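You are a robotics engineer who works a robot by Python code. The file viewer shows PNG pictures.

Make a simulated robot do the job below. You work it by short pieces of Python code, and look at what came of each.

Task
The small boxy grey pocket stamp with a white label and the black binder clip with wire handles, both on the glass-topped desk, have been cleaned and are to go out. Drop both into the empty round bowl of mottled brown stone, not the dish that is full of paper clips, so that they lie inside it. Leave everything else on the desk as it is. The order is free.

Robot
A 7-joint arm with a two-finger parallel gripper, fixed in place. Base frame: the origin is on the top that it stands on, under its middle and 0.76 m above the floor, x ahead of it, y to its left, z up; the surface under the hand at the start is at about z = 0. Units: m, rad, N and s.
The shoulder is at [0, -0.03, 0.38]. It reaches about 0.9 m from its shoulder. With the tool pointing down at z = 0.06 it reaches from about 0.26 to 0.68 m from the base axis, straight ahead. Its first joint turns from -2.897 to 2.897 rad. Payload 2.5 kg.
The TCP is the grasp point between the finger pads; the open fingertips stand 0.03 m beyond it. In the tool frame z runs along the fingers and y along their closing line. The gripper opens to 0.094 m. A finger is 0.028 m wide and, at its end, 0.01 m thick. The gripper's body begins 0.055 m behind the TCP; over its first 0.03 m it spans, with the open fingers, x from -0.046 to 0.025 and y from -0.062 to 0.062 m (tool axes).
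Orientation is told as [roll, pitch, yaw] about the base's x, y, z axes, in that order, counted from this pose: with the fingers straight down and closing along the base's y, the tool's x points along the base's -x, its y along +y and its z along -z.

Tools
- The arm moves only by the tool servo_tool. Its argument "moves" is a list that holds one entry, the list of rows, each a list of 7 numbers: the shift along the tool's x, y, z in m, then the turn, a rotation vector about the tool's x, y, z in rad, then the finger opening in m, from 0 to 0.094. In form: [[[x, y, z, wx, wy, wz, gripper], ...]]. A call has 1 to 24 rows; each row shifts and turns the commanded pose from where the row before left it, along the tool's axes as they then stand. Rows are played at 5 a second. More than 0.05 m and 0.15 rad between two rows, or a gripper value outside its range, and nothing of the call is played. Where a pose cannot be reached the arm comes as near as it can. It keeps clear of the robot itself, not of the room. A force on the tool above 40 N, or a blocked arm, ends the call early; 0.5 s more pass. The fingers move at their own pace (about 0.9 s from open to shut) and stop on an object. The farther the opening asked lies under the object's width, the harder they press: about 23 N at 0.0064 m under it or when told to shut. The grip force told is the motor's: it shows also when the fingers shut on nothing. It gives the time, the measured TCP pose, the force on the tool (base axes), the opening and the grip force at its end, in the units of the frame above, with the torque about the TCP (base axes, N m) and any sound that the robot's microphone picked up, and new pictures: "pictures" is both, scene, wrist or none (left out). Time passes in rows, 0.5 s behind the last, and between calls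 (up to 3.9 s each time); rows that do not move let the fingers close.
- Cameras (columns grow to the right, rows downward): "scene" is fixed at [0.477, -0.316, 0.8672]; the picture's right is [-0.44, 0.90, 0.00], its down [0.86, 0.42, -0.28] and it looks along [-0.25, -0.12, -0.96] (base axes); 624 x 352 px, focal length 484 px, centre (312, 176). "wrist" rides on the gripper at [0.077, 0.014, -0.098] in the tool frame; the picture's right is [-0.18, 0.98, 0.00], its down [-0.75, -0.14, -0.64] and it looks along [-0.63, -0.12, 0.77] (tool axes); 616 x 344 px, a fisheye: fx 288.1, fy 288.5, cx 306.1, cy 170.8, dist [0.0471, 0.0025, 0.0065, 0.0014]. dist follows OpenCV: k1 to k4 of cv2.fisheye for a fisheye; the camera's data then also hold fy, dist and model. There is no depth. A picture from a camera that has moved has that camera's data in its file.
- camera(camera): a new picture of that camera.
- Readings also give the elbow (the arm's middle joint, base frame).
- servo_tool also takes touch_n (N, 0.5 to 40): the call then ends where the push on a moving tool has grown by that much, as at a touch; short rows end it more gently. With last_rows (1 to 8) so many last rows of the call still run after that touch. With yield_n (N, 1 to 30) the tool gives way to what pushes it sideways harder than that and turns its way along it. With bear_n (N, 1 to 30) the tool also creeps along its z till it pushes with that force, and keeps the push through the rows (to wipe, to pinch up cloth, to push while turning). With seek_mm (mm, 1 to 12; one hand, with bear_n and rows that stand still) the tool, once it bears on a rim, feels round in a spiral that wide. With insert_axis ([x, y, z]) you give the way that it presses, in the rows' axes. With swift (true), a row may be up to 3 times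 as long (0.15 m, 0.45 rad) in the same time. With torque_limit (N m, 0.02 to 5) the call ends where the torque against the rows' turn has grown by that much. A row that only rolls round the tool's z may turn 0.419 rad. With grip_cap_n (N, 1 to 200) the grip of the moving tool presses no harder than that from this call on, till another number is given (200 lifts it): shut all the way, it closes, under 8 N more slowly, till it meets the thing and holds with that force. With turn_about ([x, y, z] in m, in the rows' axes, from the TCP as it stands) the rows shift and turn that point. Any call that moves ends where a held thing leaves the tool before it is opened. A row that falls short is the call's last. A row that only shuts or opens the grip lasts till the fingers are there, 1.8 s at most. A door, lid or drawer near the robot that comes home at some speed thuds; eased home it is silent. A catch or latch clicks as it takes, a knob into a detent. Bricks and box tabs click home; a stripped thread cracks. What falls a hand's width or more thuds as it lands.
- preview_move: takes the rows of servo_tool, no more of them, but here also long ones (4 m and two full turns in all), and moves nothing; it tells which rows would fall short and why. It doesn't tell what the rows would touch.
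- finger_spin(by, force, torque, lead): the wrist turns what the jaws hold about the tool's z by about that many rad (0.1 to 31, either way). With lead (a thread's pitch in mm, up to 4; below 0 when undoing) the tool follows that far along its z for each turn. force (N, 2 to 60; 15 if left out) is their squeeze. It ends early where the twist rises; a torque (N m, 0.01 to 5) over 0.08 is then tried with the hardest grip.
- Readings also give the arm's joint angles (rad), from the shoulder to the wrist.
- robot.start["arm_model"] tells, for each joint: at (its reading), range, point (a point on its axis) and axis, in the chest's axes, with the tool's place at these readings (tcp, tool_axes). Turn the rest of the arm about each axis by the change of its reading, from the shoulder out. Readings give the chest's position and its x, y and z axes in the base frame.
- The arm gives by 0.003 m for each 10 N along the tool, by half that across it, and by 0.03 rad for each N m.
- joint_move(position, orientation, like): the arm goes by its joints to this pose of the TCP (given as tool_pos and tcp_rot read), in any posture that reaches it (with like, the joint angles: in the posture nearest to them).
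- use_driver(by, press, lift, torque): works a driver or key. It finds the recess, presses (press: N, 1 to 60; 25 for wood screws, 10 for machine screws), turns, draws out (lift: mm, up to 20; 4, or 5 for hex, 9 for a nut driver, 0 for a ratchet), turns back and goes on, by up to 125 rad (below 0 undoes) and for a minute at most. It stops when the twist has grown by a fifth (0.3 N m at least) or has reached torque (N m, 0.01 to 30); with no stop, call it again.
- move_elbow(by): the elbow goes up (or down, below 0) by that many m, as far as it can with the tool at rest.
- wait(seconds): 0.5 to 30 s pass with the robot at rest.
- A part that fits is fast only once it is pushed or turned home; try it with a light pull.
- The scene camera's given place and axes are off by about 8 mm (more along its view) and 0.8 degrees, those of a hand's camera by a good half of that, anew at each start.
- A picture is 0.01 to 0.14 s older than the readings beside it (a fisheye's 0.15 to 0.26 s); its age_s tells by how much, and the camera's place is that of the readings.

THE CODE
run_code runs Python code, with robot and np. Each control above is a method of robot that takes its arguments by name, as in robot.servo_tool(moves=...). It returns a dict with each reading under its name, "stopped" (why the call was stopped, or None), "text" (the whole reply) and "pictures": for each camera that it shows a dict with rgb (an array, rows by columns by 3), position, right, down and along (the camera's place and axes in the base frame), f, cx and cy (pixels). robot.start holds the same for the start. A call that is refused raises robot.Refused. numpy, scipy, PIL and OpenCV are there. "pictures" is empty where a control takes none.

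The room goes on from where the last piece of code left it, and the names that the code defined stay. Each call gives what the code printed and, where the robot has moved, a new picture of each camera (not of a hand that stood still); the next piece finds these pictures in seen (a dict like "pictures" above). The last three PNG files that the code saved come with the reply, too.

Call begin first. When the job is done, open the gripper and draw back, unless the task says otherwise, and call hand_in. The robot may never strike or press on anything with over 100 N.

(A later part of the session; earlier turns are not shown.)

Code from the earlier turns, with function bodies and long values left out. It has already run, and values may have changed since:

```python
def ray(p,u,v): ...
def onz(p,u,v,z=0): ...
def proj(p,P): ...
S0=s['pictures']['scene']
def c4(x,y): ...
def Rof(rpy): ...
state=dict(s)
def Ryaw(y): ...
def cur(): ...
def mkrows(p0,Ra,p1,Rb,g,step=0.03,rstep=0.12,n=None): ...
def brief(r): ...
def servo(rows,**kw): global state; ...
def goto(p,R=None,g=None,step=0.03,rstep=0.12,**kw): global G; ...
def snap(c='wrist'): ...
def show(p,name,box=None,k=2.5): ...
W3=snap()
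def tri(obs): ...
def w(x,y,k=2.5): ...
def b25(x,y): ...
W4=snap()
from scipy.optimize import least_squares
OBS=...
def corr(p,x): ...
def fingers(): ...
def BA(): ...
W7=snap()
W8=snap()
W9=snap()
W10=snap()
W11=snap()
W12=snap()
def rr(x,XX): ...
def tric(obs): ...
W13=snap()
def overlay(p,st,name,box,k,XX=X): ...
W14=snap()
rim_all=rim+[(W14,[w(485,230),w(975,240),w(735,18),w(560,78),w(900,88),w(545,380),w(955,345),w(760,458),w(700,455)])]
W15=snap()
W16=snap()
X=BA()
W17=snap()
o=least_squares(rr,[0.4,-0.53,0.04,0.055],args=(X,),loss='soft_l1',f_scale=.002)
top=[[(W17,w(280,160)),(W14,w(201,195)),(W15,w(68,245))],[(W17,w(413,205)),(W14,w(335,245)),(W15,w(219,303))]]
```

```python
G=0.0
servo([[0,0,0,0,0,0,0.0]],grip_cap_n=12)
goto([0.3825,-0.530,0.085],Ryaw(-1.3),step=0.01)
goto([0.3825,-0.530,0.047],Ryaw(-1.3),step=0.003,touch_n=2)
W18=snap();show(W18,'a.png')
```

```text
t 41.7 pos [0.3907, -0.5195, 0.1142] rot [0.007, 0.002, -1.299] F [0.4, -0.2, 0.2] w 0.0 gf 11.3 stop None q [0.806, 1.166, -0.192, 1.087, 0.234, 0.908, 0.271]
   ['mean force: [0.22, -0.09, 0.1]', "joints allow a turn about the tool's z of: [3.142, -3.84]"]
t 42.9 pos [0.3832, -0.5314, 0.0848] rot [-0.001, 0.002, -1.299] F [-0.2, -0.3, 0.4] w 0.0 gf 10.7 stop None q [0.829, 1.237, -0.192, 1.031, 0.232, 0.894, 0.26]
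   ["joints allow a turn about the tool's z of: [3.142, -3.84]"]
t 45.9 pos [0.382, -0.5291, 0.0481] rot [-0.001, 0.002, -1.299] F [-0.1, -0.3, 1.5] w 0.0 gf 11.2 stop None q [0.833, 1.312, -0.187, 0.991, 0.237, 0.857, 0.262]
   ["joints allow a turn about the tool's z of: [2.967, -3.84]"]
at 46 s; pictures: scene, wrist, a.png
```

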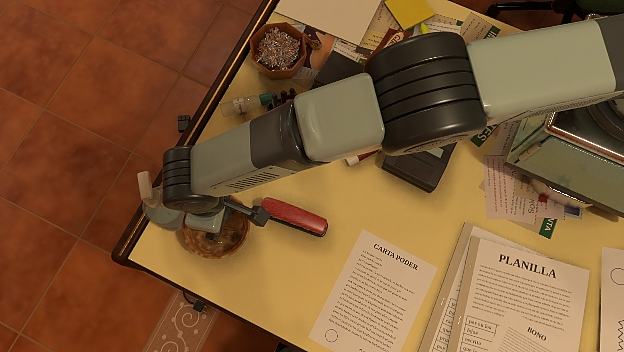

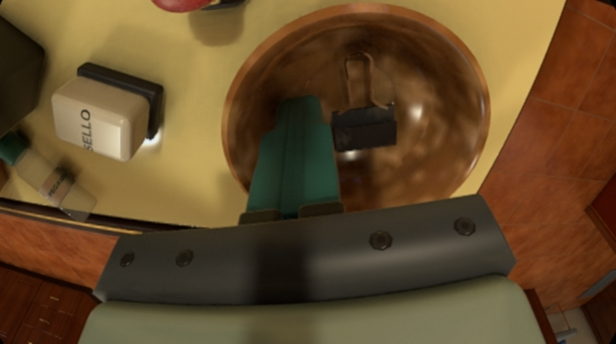

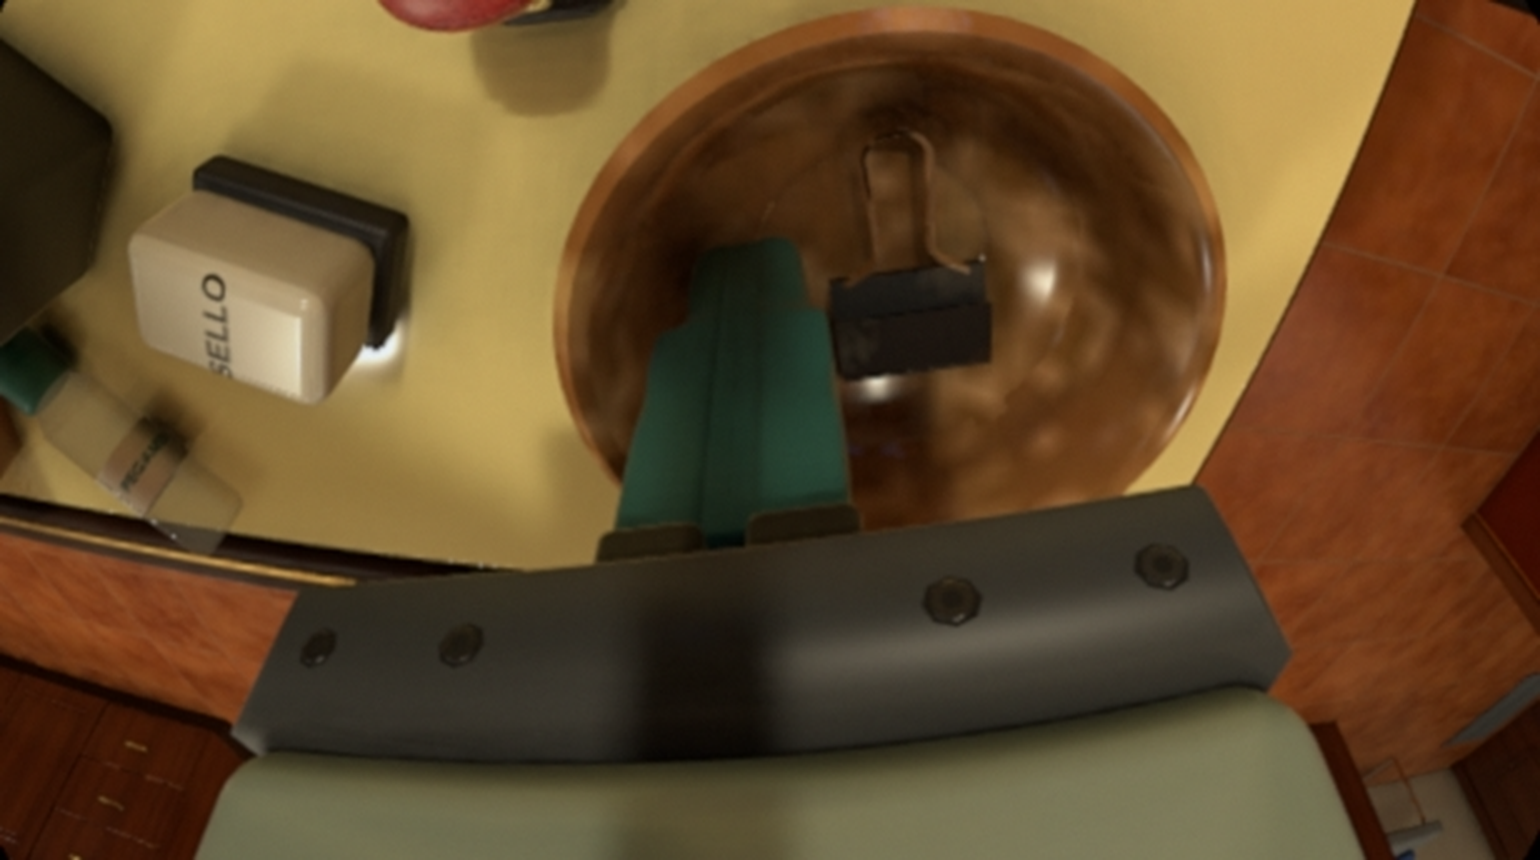

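```python
rows=[[0,0.0025,0.0015,0,0,0,0]]*3+[[0,0.0025,0.0003,0,0,0,0]]*7
r=servo(rows,touch_n=2.5)
show(snap(),'a.png')
servo([[0,-0.004,-0.001,0,0,0,0]]*2+[[0,0,-0.012,0,0,0,0]]*5)
W19=snap();show(W19,'b.png')
```

```text
t 47.2 pos [0.3881, -0.5283, 0.0434] rot [-0.001, 0.0, -1.299] F [-0.4, 0.8, -0.1] w 0.0 gf 10.6 stop stopped in row 4: the force on the tool changed by as much as was asked; the commanded pose now lies on the row's line, as far along as the tool got q [0.827, 1.326, -0.187, 0.972, 0.237, 0.862, 0.269]
   ["joints allow a turn about the tool's z of: [2.967, -3.84]", "stopped in row 4: the force on the tool changed by as much as was asked; the commanded pose now lies on the row's line, as far along as the tool got"]
t 49.0 pos [0.3795, -0.531, 0.1054] rot [-0.001, 0.0, -1.299] F [-0.4, -0.4, 1.2] w 0.0 gf 10.3 stop None q [0.829, 1.19, -0.195, 1.065, 0.229, 0.908, 0.255]
   ["joints allow a turn about the tool's z of: [3.142, -3.84]"]
at 49 s; pictures: scene, wrist, a.png, b.png
```

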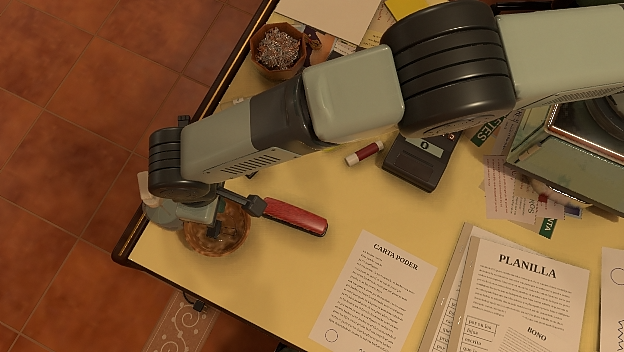

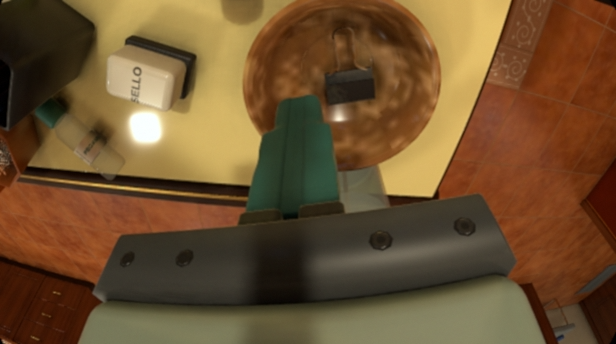

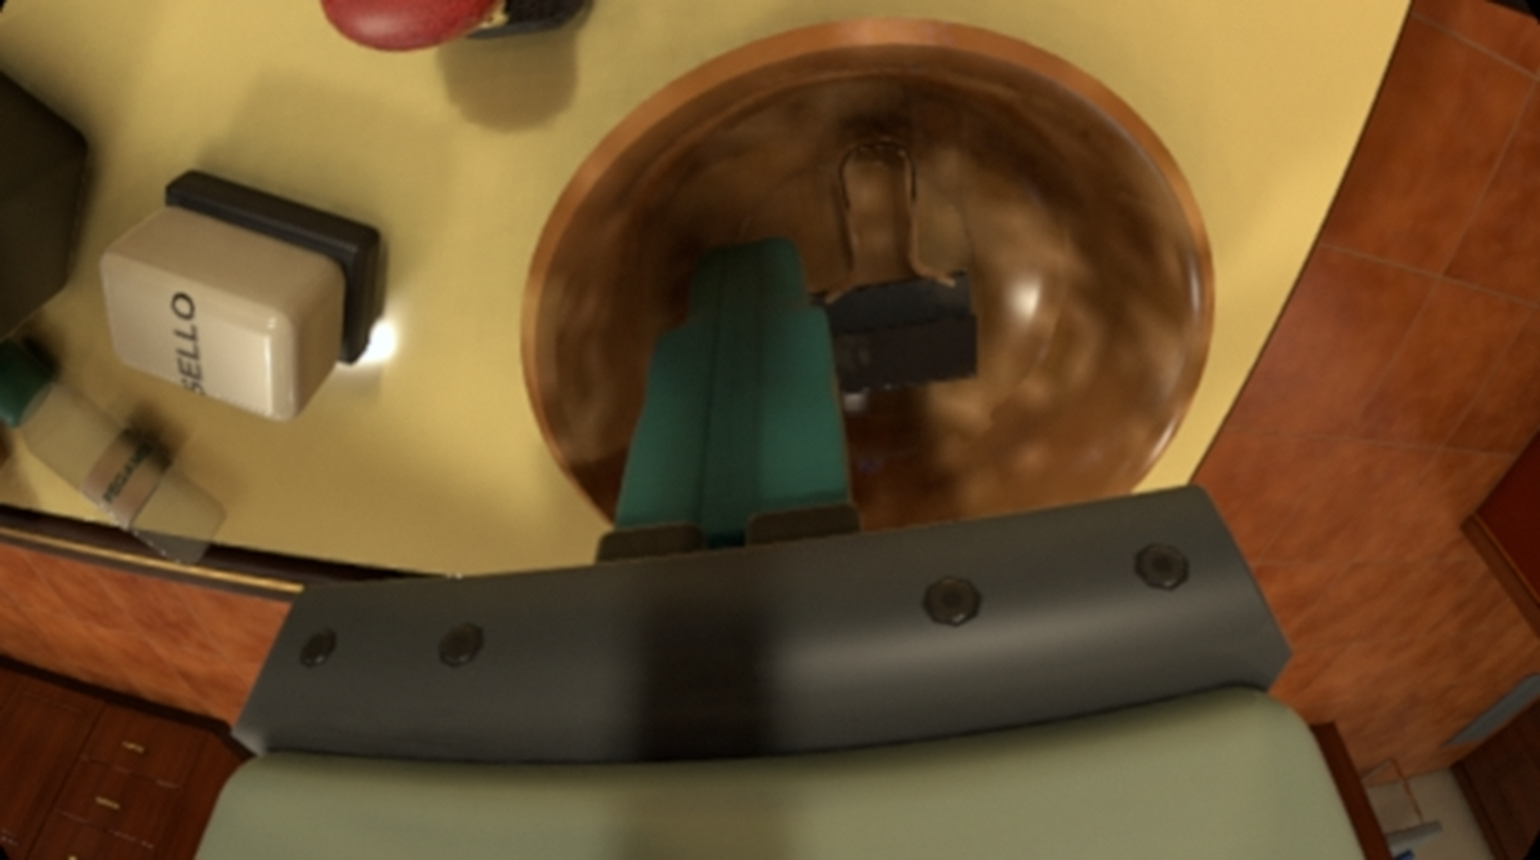

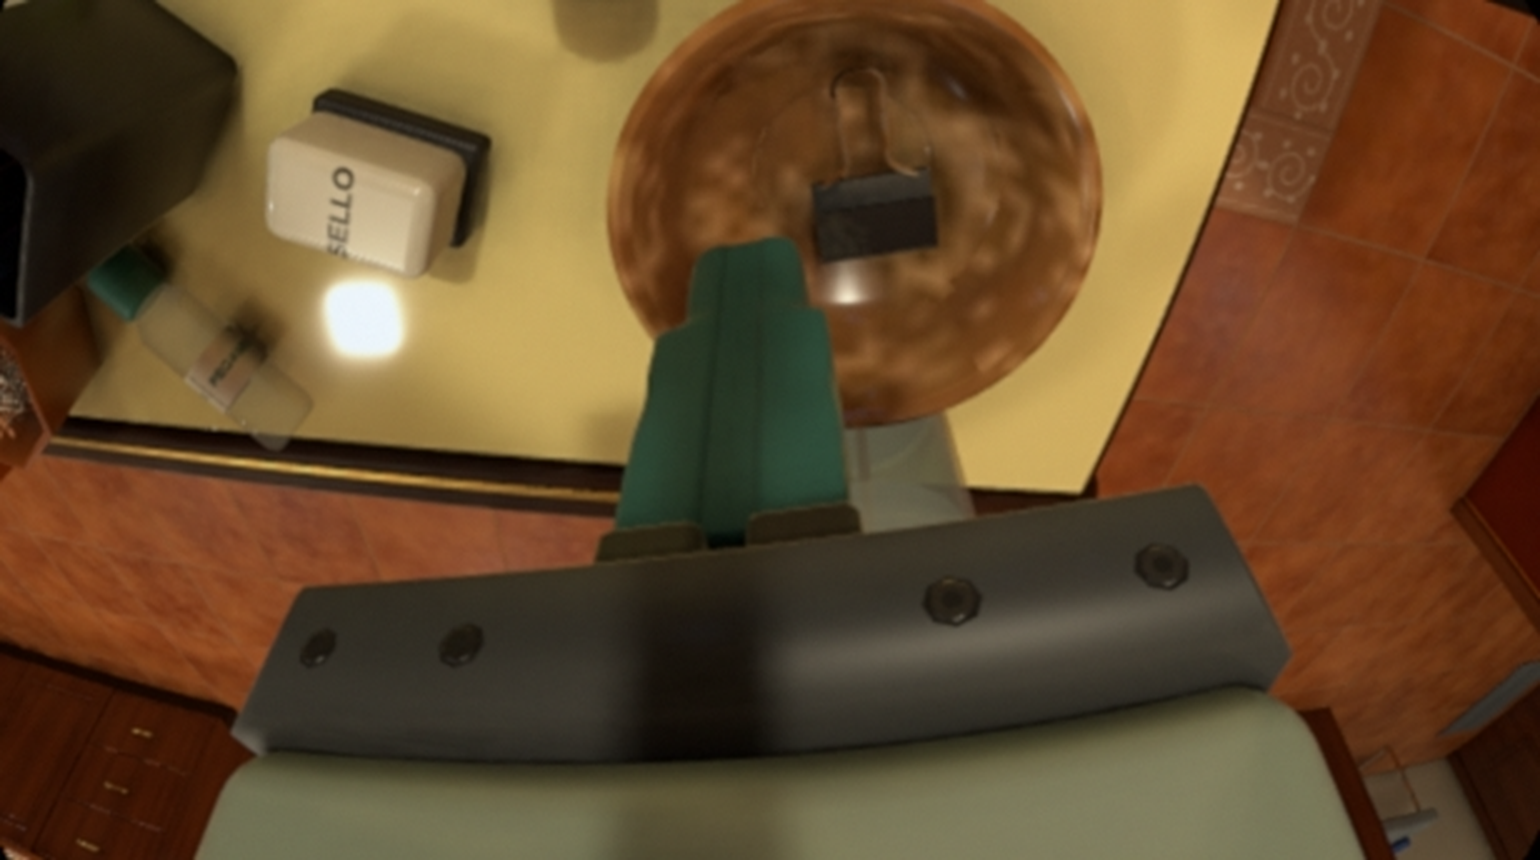

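```python
goto([0.3838,-0.5295,0.075],Ryaw(-1.3),step=0.01)
goto([0.3838,-0.5295,0.048],Ryaw(-1.3),step=0.003,touch_n=2.5)
rows=[[0,0.0025,0.001,0,0,0,0]]*3+[[0,0.0025,0.0003,0,0,0,0]]*6
r=servo(rows,touch_n=3)
show(snap(),'a.png')
```

```text
t 50.2 pos [0.383, -0.5295, 0.0739] rot [-0.001, 0.002, -1.299] F [0.5, -0.5, -0.3] w 0.0 gf 10.4 stop None q [0.826, 1.257, -0.19, 1.026, 0.234, 0.881, 0.262]
   ["joints allow a turn about the tool's z of: [3.142, -3.84]"]
t 52.6 pos [0.3835, -0.5293, 0.0515] rot [-0.001, 0.0, -1.299] F [-0.2, 0.0, -0.5] w 0.0 gf 10.6 stop stopped in row 9: the force on the tool changed by as much as was asked; the commanded pose now lies on the row's line, as far along as the tool got q [0.829, 1.304, -0.187, 0.998, 0.237, 0.859, 0.264]
   ["joints allow a turn about the tool's z of: [2.967, -3.84]", "stopped in row 9: the force on the tool changed by as much as was asked; the commanded pose now lies on the row's line, as far along as the tool got"]
t 53.6 pos [0.3839, -0.5295, 0.0514] rot [-0.001, 0.0, -1.299] F [0.4, -0.3, 0.7] w 0.0 gf 10.2 stop stopped in row 2: the force on the tool changed by as much as was asked; the commanded pose now lies on the row's line, as far along as the tool got q [0.829, 1.304, -0.187, 0.997, 0.237, 0.86, 0.264]
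   ["joints allow a turn about the tool's z of: [2.967, -3.84]", "stopped in row 2: the force on the tool changed by as much as was asked; the commanded pose now lies on the row's line, as far along as the tool got"]
at 54 s; pictures: scene, wrist, a.png
```

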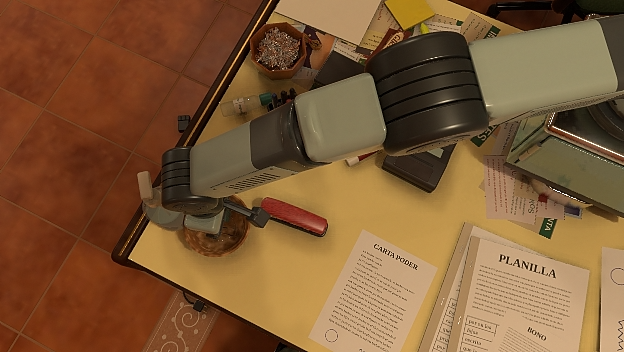

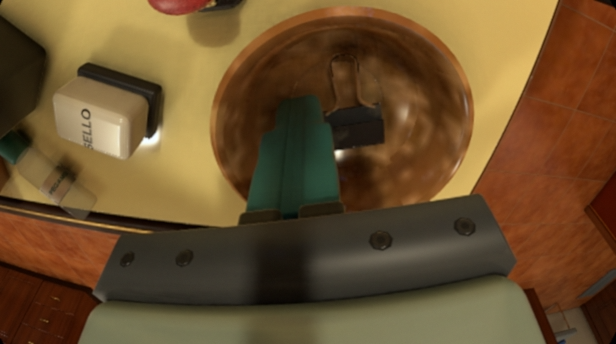

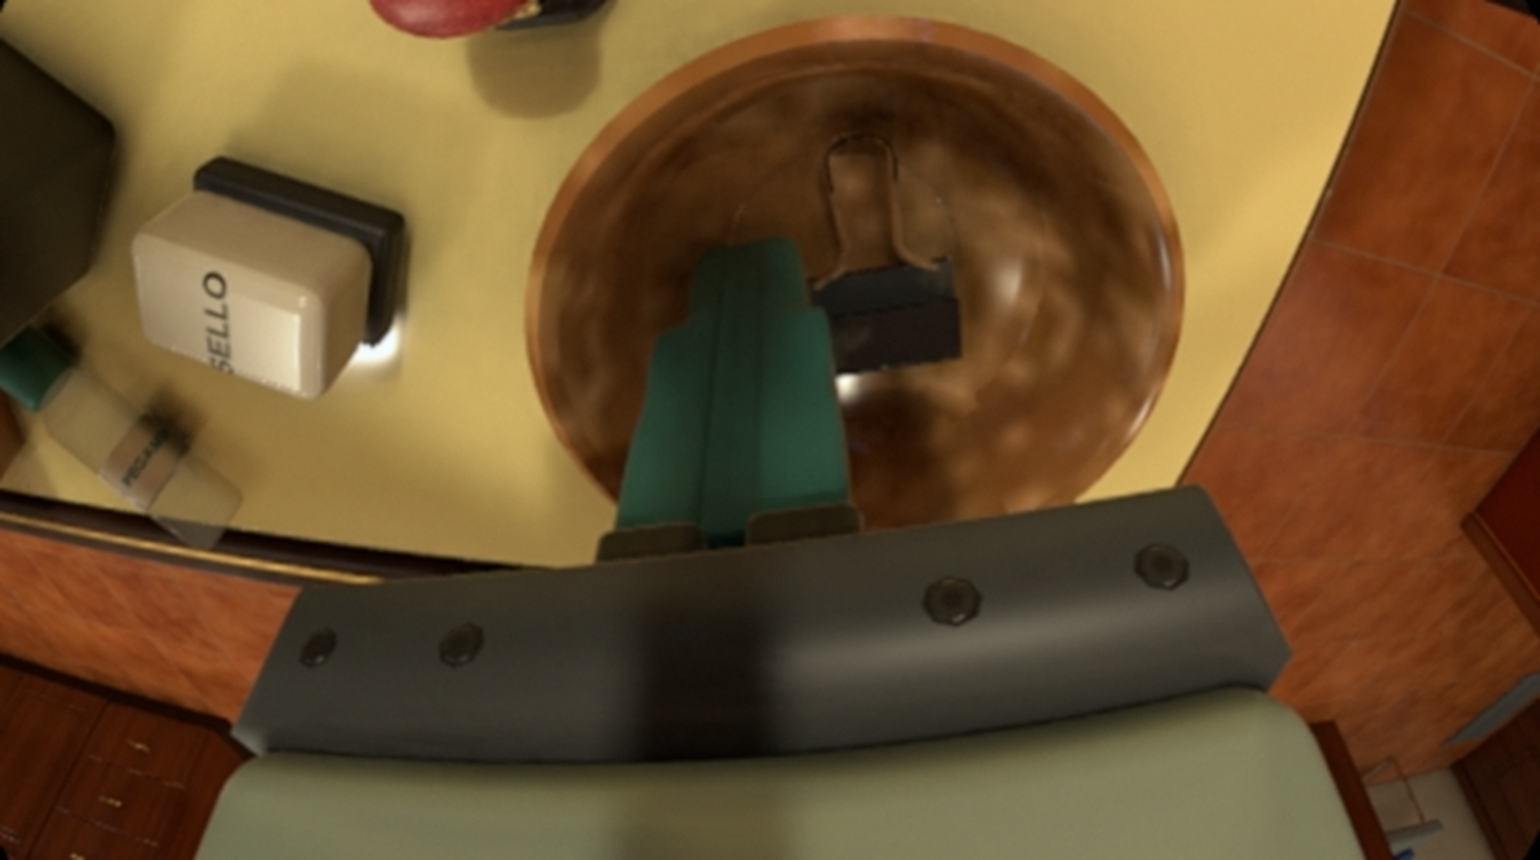

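```python
servo([[0,0,-0.002,0,0,0,0],[0,-0.004,0,0,0,0,0]])
r=servo([[0,0,0.002,0,0,0,0]]*3,touch_n=3)
show(snap(),'a.png')
if not r['stopped']:
    r=servo([[0,0.0025,0.0004,0,0,0,0]]*8,touch_n=3)
    show(snap(),'b.png')
```

```text
t 54.3 pos [0.379, -0.5308, 0.054] rot [-0.001, 0.0, -1.299] F [0.1, 0.6, -0.1] w 0.0 gf 10.2 stop None q [0.834, 1.293, -0.187, 1.014, 0.236, 0.853, 0.257]
   ["joints allow a turn about the tool's z of: [3.142, -3.84]"]
t 55.3 pos [0.3802, -0.5301, 0.0475] rot [-0.001, 0.0, -1.299] F [-0.7, -0.3, 0.5] w 0.0 gf 10.3 stop None q [0.836, 1.307, -0.185, 1.004, 0.237, 0.85, 0.257]
   ["joints allow a turn about the tool's z of: [3.142, -3.84]"]
t 56.7 pos [0.3856, -0.5287, 0.0475] rot [-0.001, 0.0, -1.299] F [0.2, -0.8, 0.2] w 0.0 gf 10.6 stop stopped in row 5: the force on the tool changed by as much as was asked; the commanded pose now lies on the row's line, as far along as the tool got q [0.827, 1.316, -0.187, 0.986, 0.237, 0.859, 0.267]
   ["joints allow a turn about the tool's z of: [2.967, -3.84]", "stopped in row 5: the force on the tool changed by as much as was asked; the commanded pose now lies on the row's line, as far along as the tool got"]
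at 57 s; pictures: scene, wrist, a.png, b.png
```

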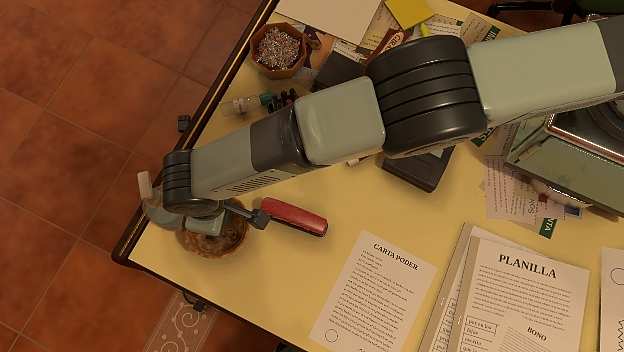

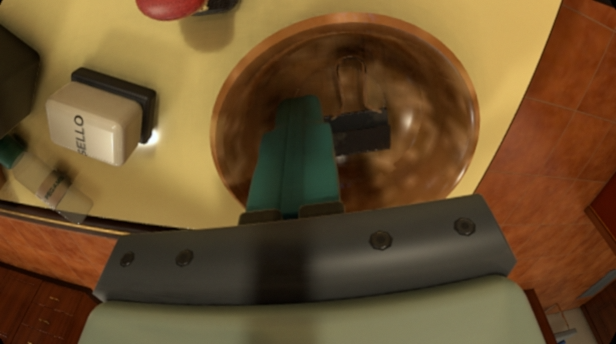

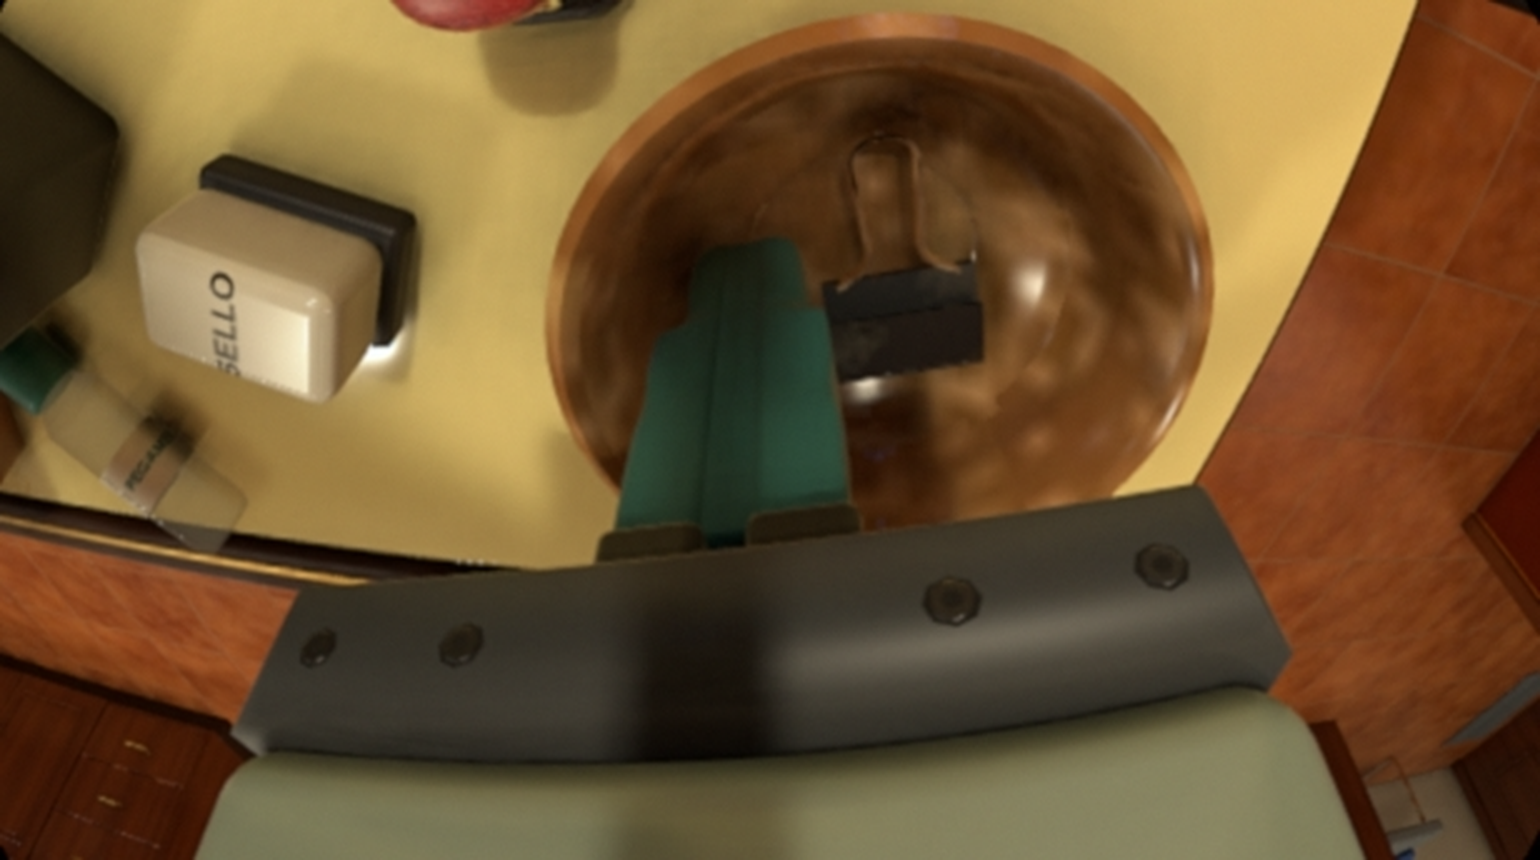

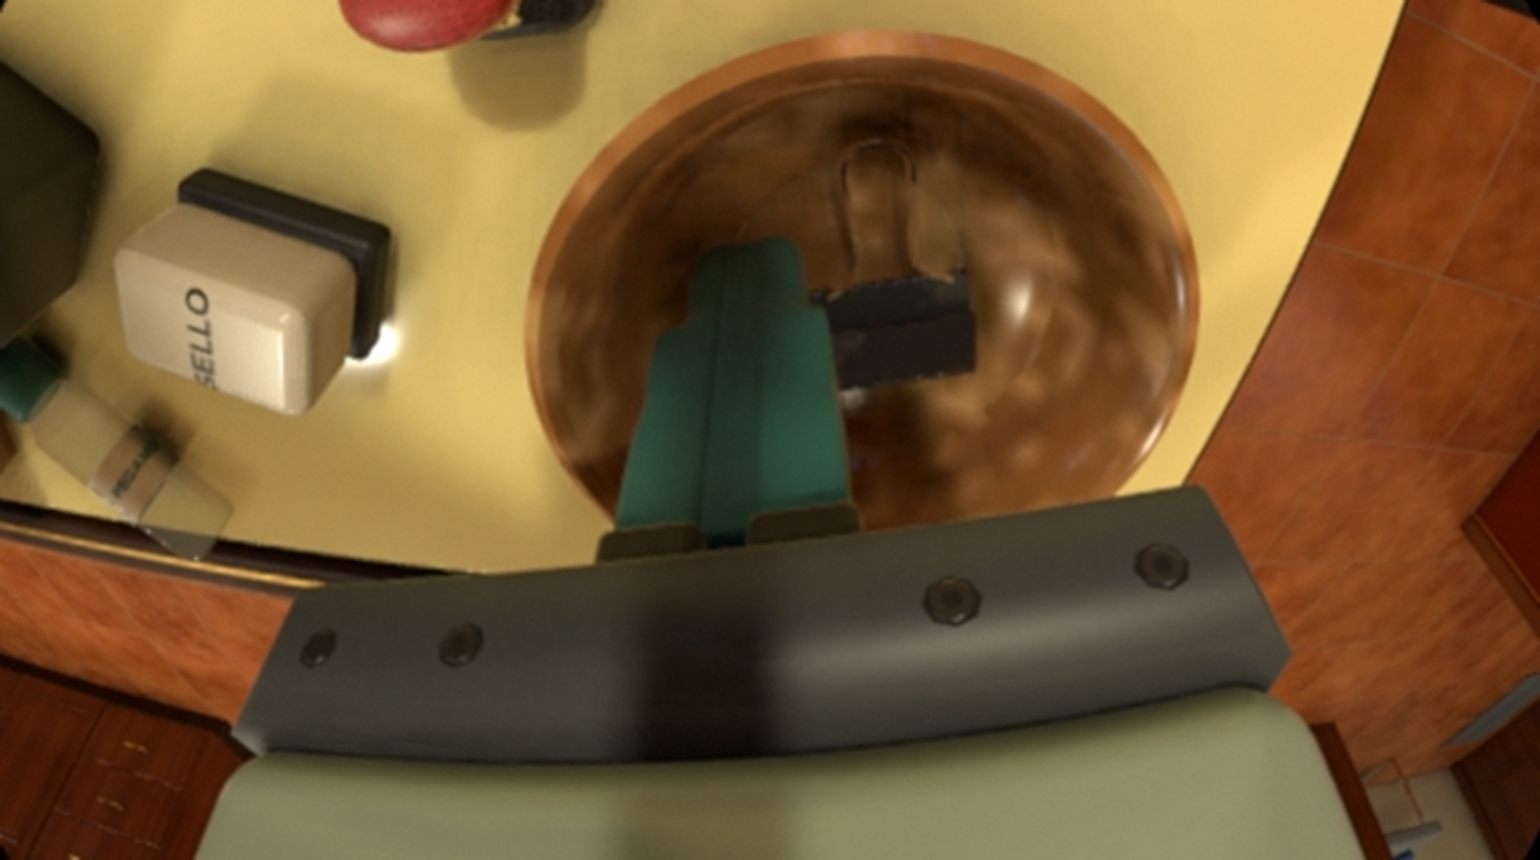

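```python
servo([[0,-0.002,-0.001,0,0,0,0]]+[[0,0,-0.012,0,0,0,0]]*5)
W20=snap();show(W20,'a.png')
for nm,p,A_,B_,T in [('W18',W18,(213,157),(409,215),(226,312)),('W15',W15,(148,168),(316,217),(150,315)),('W14',W14,(258,138),(408,180),(268,255))]:
    q=corr(p,X);a=onz(q,*w(*A_),0.001);b=onz(q,*w(*B_),0.001);u=(b-a)/np.linalg.norm(b-a);v=np.array([u[1],-u[0],0])
    c=(a+b)/2+v*0.0175
    print(nm,a.round(4),b.round(4),np.linalg.norm(b-a).round(4),c.round(4),[(z,(onz(q,*w(*T),z)-c)[:2].round(4)) for z in(.025,.03,.035,.04)])
show(W18,'b.png',(30,45,190,180),7)
```

```text
t 58.2 pos [0.3842, -0.529, 0.1079] rot [-0.001, 0.0, -1.299] F [-0.5, -0.2, -0.5] w 0.0 gf 11.1 stop None q [0.82, 1.19, -0.195, 1.054, 0.229, 0.916, 0.264]
   ["joints allow a turn about the tool's z of: [3.142, -3.84]"]
W18 [ 0.251  -0.5026  0.001 ] [ 0.3019 -0.5195  0.001 ] 0.0537 [ 0.271  -0.5276  0.001 ] [(0.025, array([-0.0087, -0.0034])), (0.03, array([-0.0039, -0.0004])), (0.035, array([0.0009, 0.0026])), (0.04, array([0.0057, 0.0057]))]
W15 [ 0.2542 -0.5032  0.001 ] [ 0.3037 -0.5193  0.001 ] 0.0521 [ 0.2735 -0.5279  0.001 ] [(0.025, array([-0.0109, -0.0046])), (0.03, array([-0.0051, -0.0015])), (0.035, array([0.0007, 0.0016])), (0.04, array([0.0065, 0.0046]))]
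W14 [ 0.2521 -0.5026  0.001 ] [ 0.3025 -0.5186  0.001 ] 0.0529 [ 0.272  -0.5273  0.001 ] [(0.025, array([-0.0086, -0.0038])), (0.03, array([-0.0045, -0.0013])), (0.035, array([-0.0004,  0.0012])), (0.04, array([0.0037, 0.0037]))]
at 58 s; pictures: scene, wrist, a.png, b.png
```

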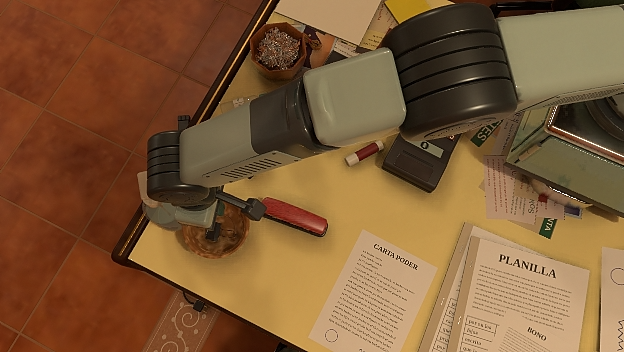

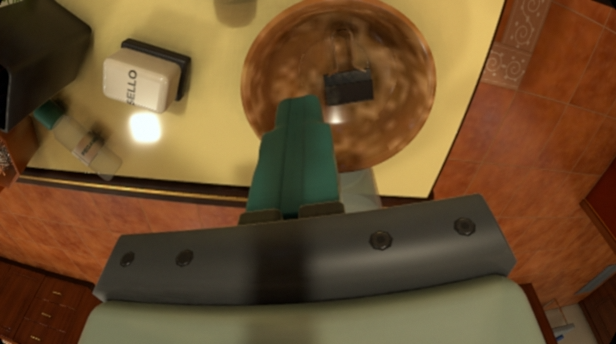

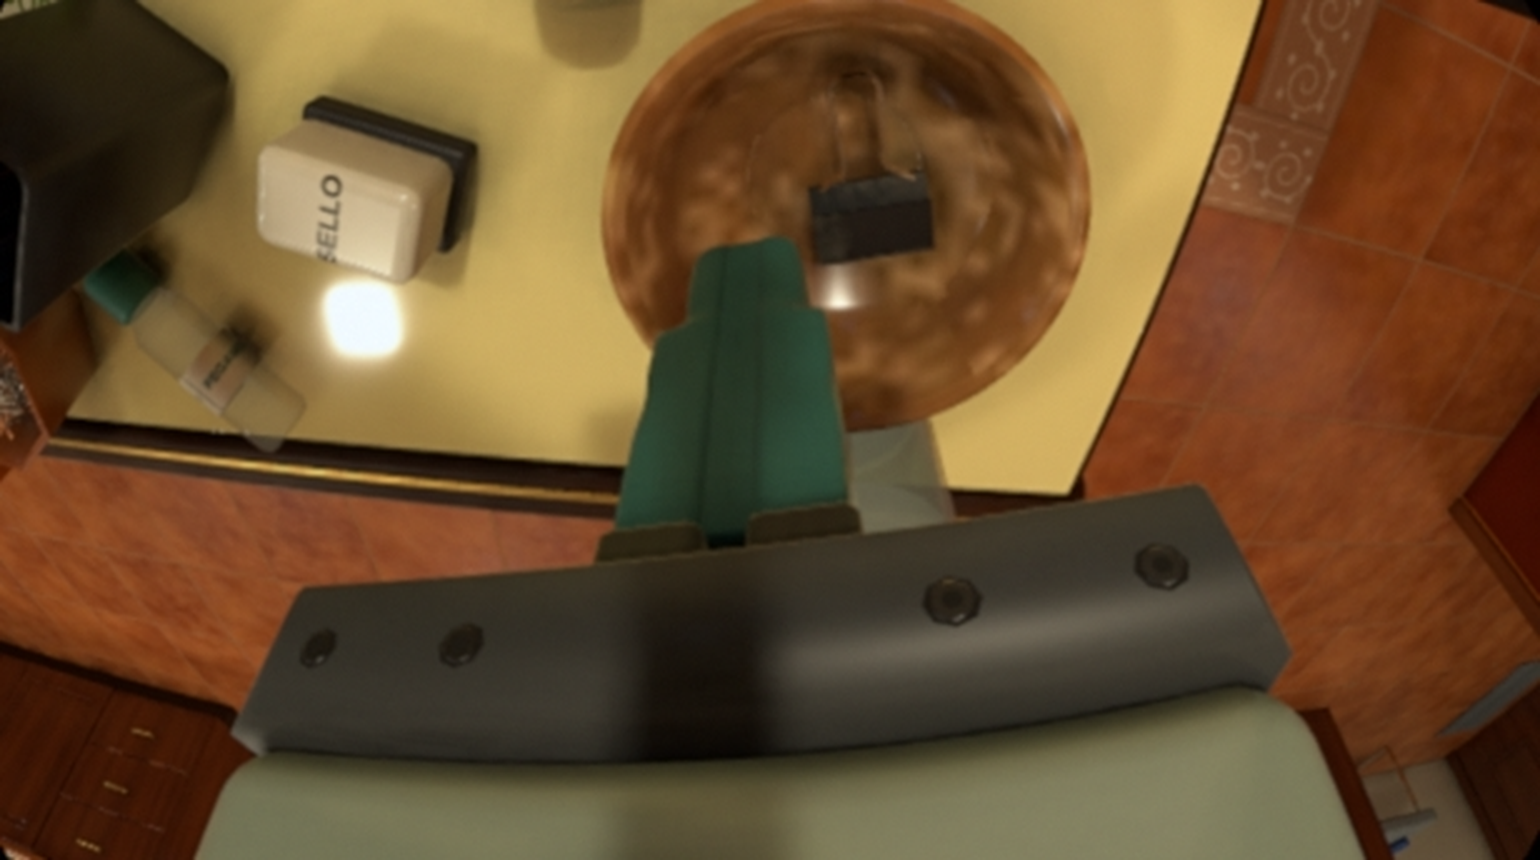

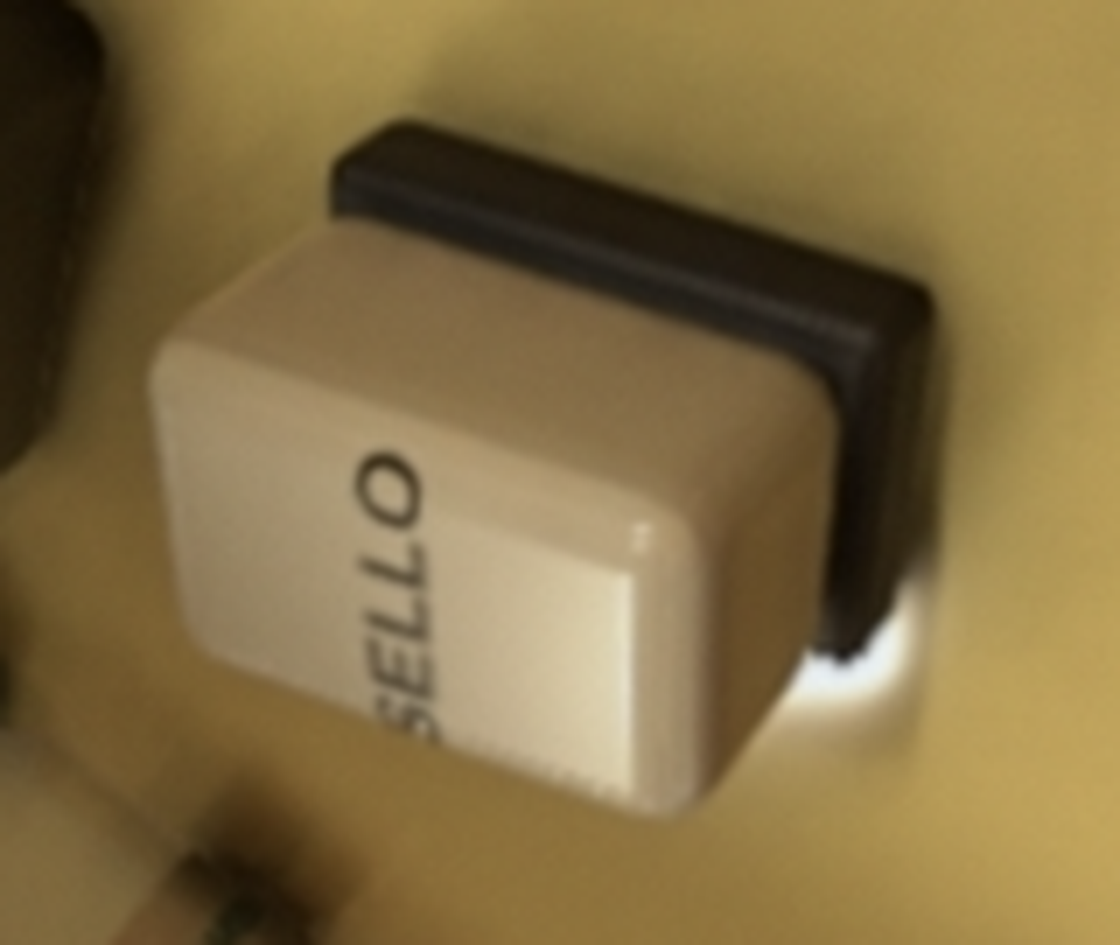

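```python
goto([0.375,-0.52,0.22],Ryaw(-1.3),step=0.025)
goto([0.33,-0.53,0.22],Ryaw(-2.4),g=0.06,step=0.025)
goto([0.30,-0.538,0.20],Ryaw(-3.455),step=0.025)
W21=snap();show(W21,'a.png')
```

```text
t 59.7 pos [0.3757, -0.5199, 0.2208] rot [-0.001, 0.0, -1.299] F [0.6, 0.3, 0.2] w 0.0 gf 11.0 stop None q [0.805, 0.967, -0.218, 1.152, 0.206, 1.044, 0.264]
   ["joints allow a turn about the tool's z of: [3.142, -3.84]"]
t 62.2 pos [0.3297, -0.5307, 0.2187] rot [0.001, 0.003, -2.401] F [-0.1, 0.6, 1.1] w 0.0602 gf 0.1 stop None q [0.74, 0.953, -0.459, 1.264, 0.438, 1.023, 1.147]
   ["joints allow a turn about the tool's z of: [2.094, -4.887]"]
t 64.4 pos [0.2988, -0.5389, 0.1992] rot [0.001, 0.0, 2.822] F [-0.9, 0.9, -0.3] w 0.0602 gf 0.0 stop None q [0.672, 1.014, -0.667, 1.326, 0.661, 1.025, 2.012]
   ["joints allow a turn about the tool's z of: [1.222, -5.934]"]
at 64 s; pictures: scene, wrist, a.png
```

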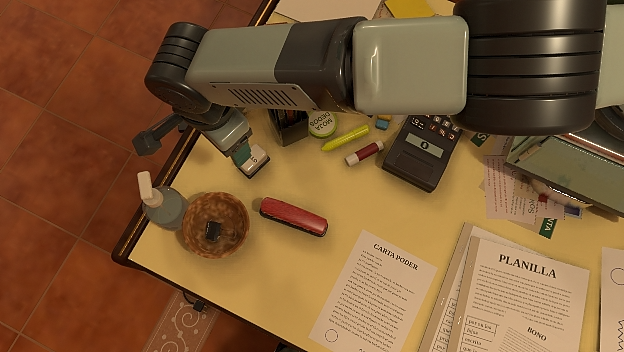

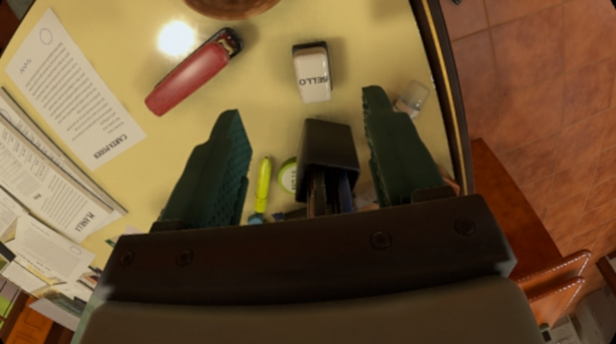

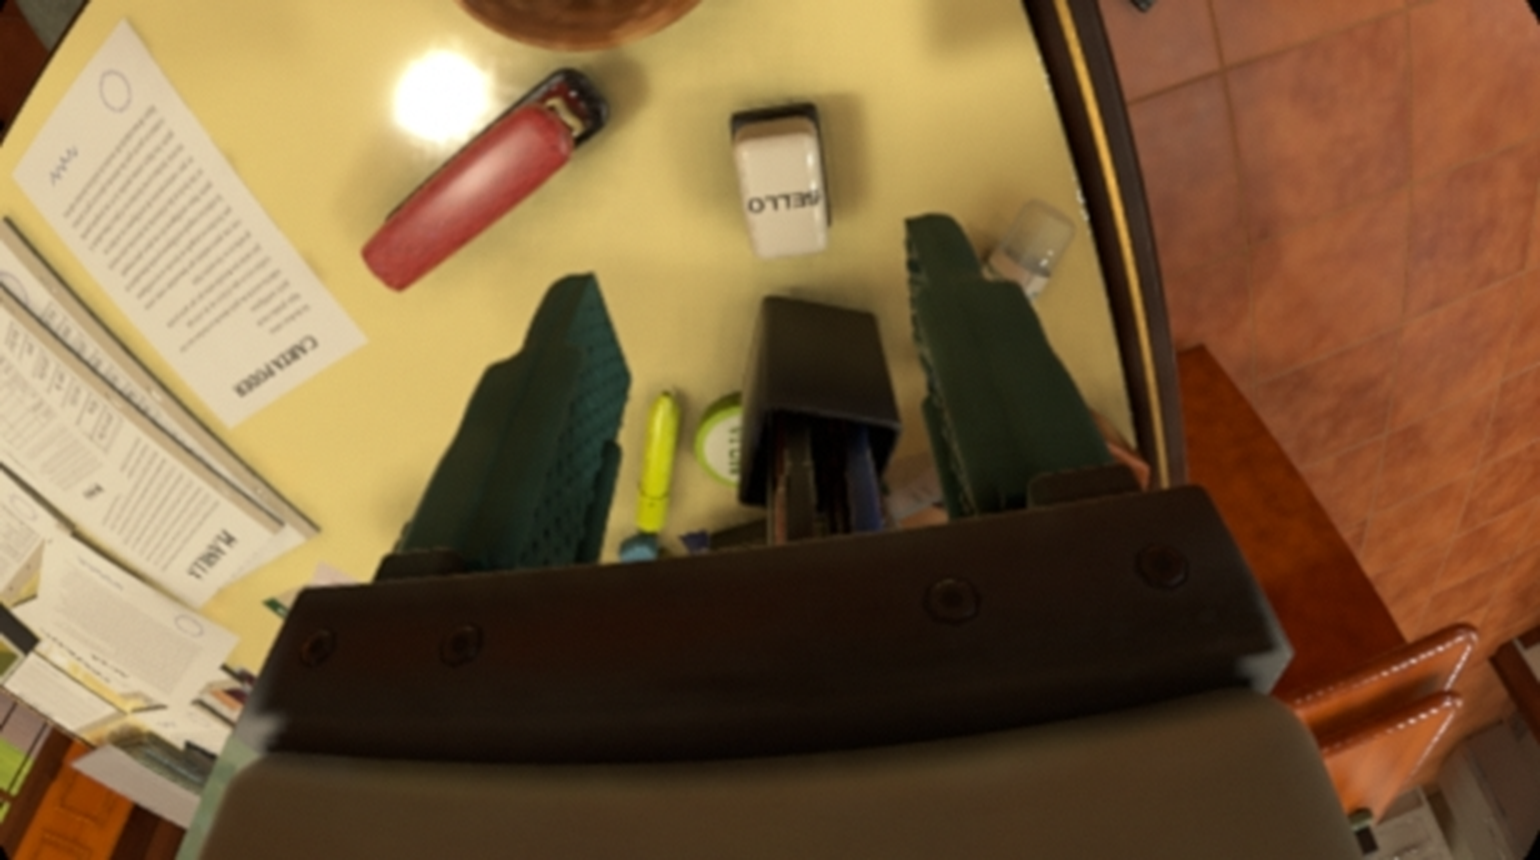

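```python
q=corr(W21,X)
print(onz(q,*w(784,202),.033),[onz(q,*w(*a),.002).round(4) for a in[(730,114),(816,102),(832,222)]],onz(q,*w(765,297),0),onz(q,*w(775,410),.087))
print(state['elbow'])
goto([0.277,-0.532,0.19],Ryaw(-3.455),step=0.015)
goto([0.276,-0.532,0.105],Ryaw(-3.455),step=0.012)
print(state['elbow'])
W22=snap();show(W22,'a.png')
S5=snap('scene');show(S5,'b.png',(110,40,350,240),5)
```

```text
[ 0.26621322 -0.53085677  0.033     ] [array([ 0.3004, -0.5257,  0.002 ]), array([ 0.2875, -0.5585,  0.002 ]), array([ 0.2366, -0.5396,  0.002 ])] [ 2.17275998e-01 -4.94669218e-01 -5.55111512e-17] [ 0.21616777 -0.49773273  0.087     ]
[0.2425, -0.2492, 0.5487]
t 65.3 pos [0.2776, -0.5308, 0.1903] rot [0.0, 0.003, 2.834] F [0.3, 0.3, 0.1] w 0.0602 gf 0.0 stop None q [0.681, 0.988, -0.656, 1.419, 0.67, 0.963, 1.946]
   ["joints allow a turn about the tool's z of: [1.222, -5.934]"]
t 67.3 pos [0.2759, -0.5324, 0.1056] rot [0.0, 0.002, 2.834] F [-0.1, 0.4, -0.3] w 0.0602 gf 0.1 stop None q [0.724, 1.133, -0.585, 1.396, 0.738, 0.836, 1.906]
   ["joints allow a turn about the tool's z of: [1.222, -5.934]"]
[0.2443, -0.2748, 0.5054]
at 67 s; pictures: scene, wrist, a.png, b.png
```

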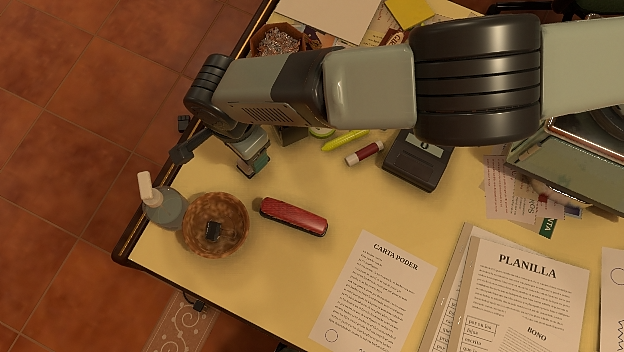

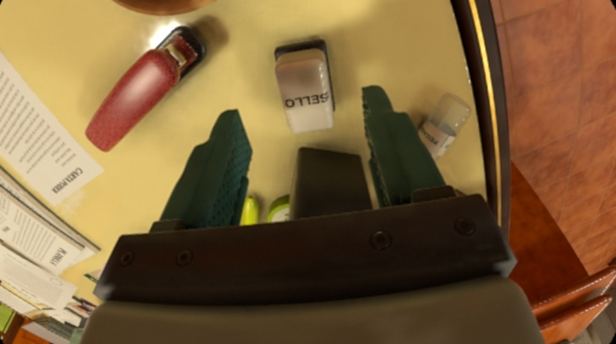

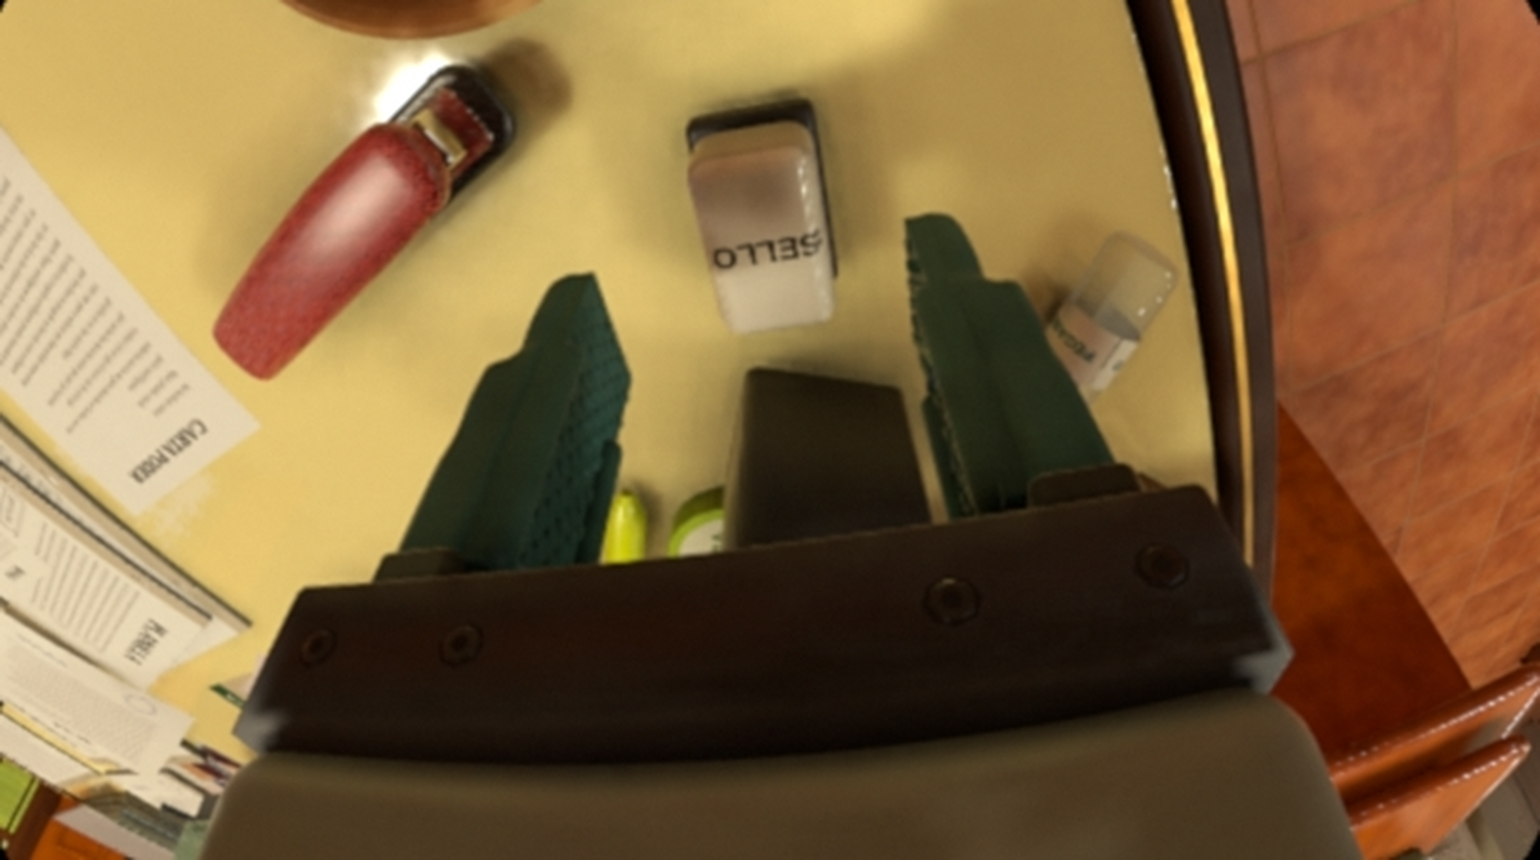

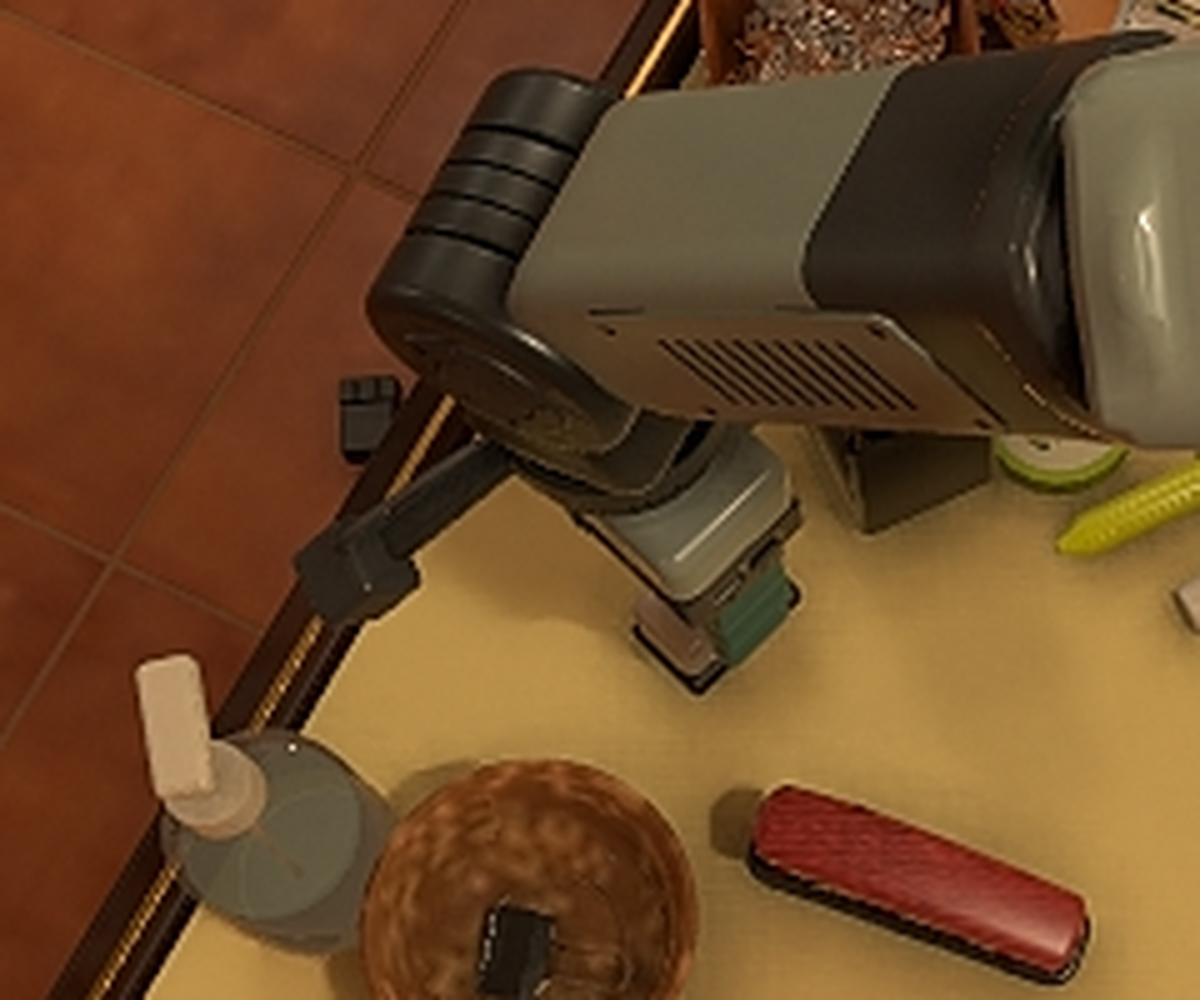

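```python
q=corr(W22,X)
print(onz(q,*w(766,251),.033),[onz(q,*w(*a),.002).round(4) for a in[(686,120),(810,98),(838,275)]])
goto([0.273,-0.533,0.075],Ryaw(-3.465),step=0.008)
show(snap(),'a.png')
```

```text
[ 0.2672969  -0.52912481  0.033     ] [array([ 0.3012, -0.5228,  0.002 ]), array([ 0.2898, -0.5558,  0.002 ]), array([ 0.2364, -0.5378,  0.002 ])]
t 68.6 pos [0.2726, -0.532, 0.0757] rot [0.005, -0.006, 2.816] F [0.1, -0.6, 1.5] w 0.0602 gf 0.1 stop None q [0.737, 1.19, -0.569, 1.377, 0.759, 0.798, 1.913]
   ["joints allow a turn about the tool's z of: [1.222, -6.109]"]
at 69 s; pictures: scene, wrist, a.png
```

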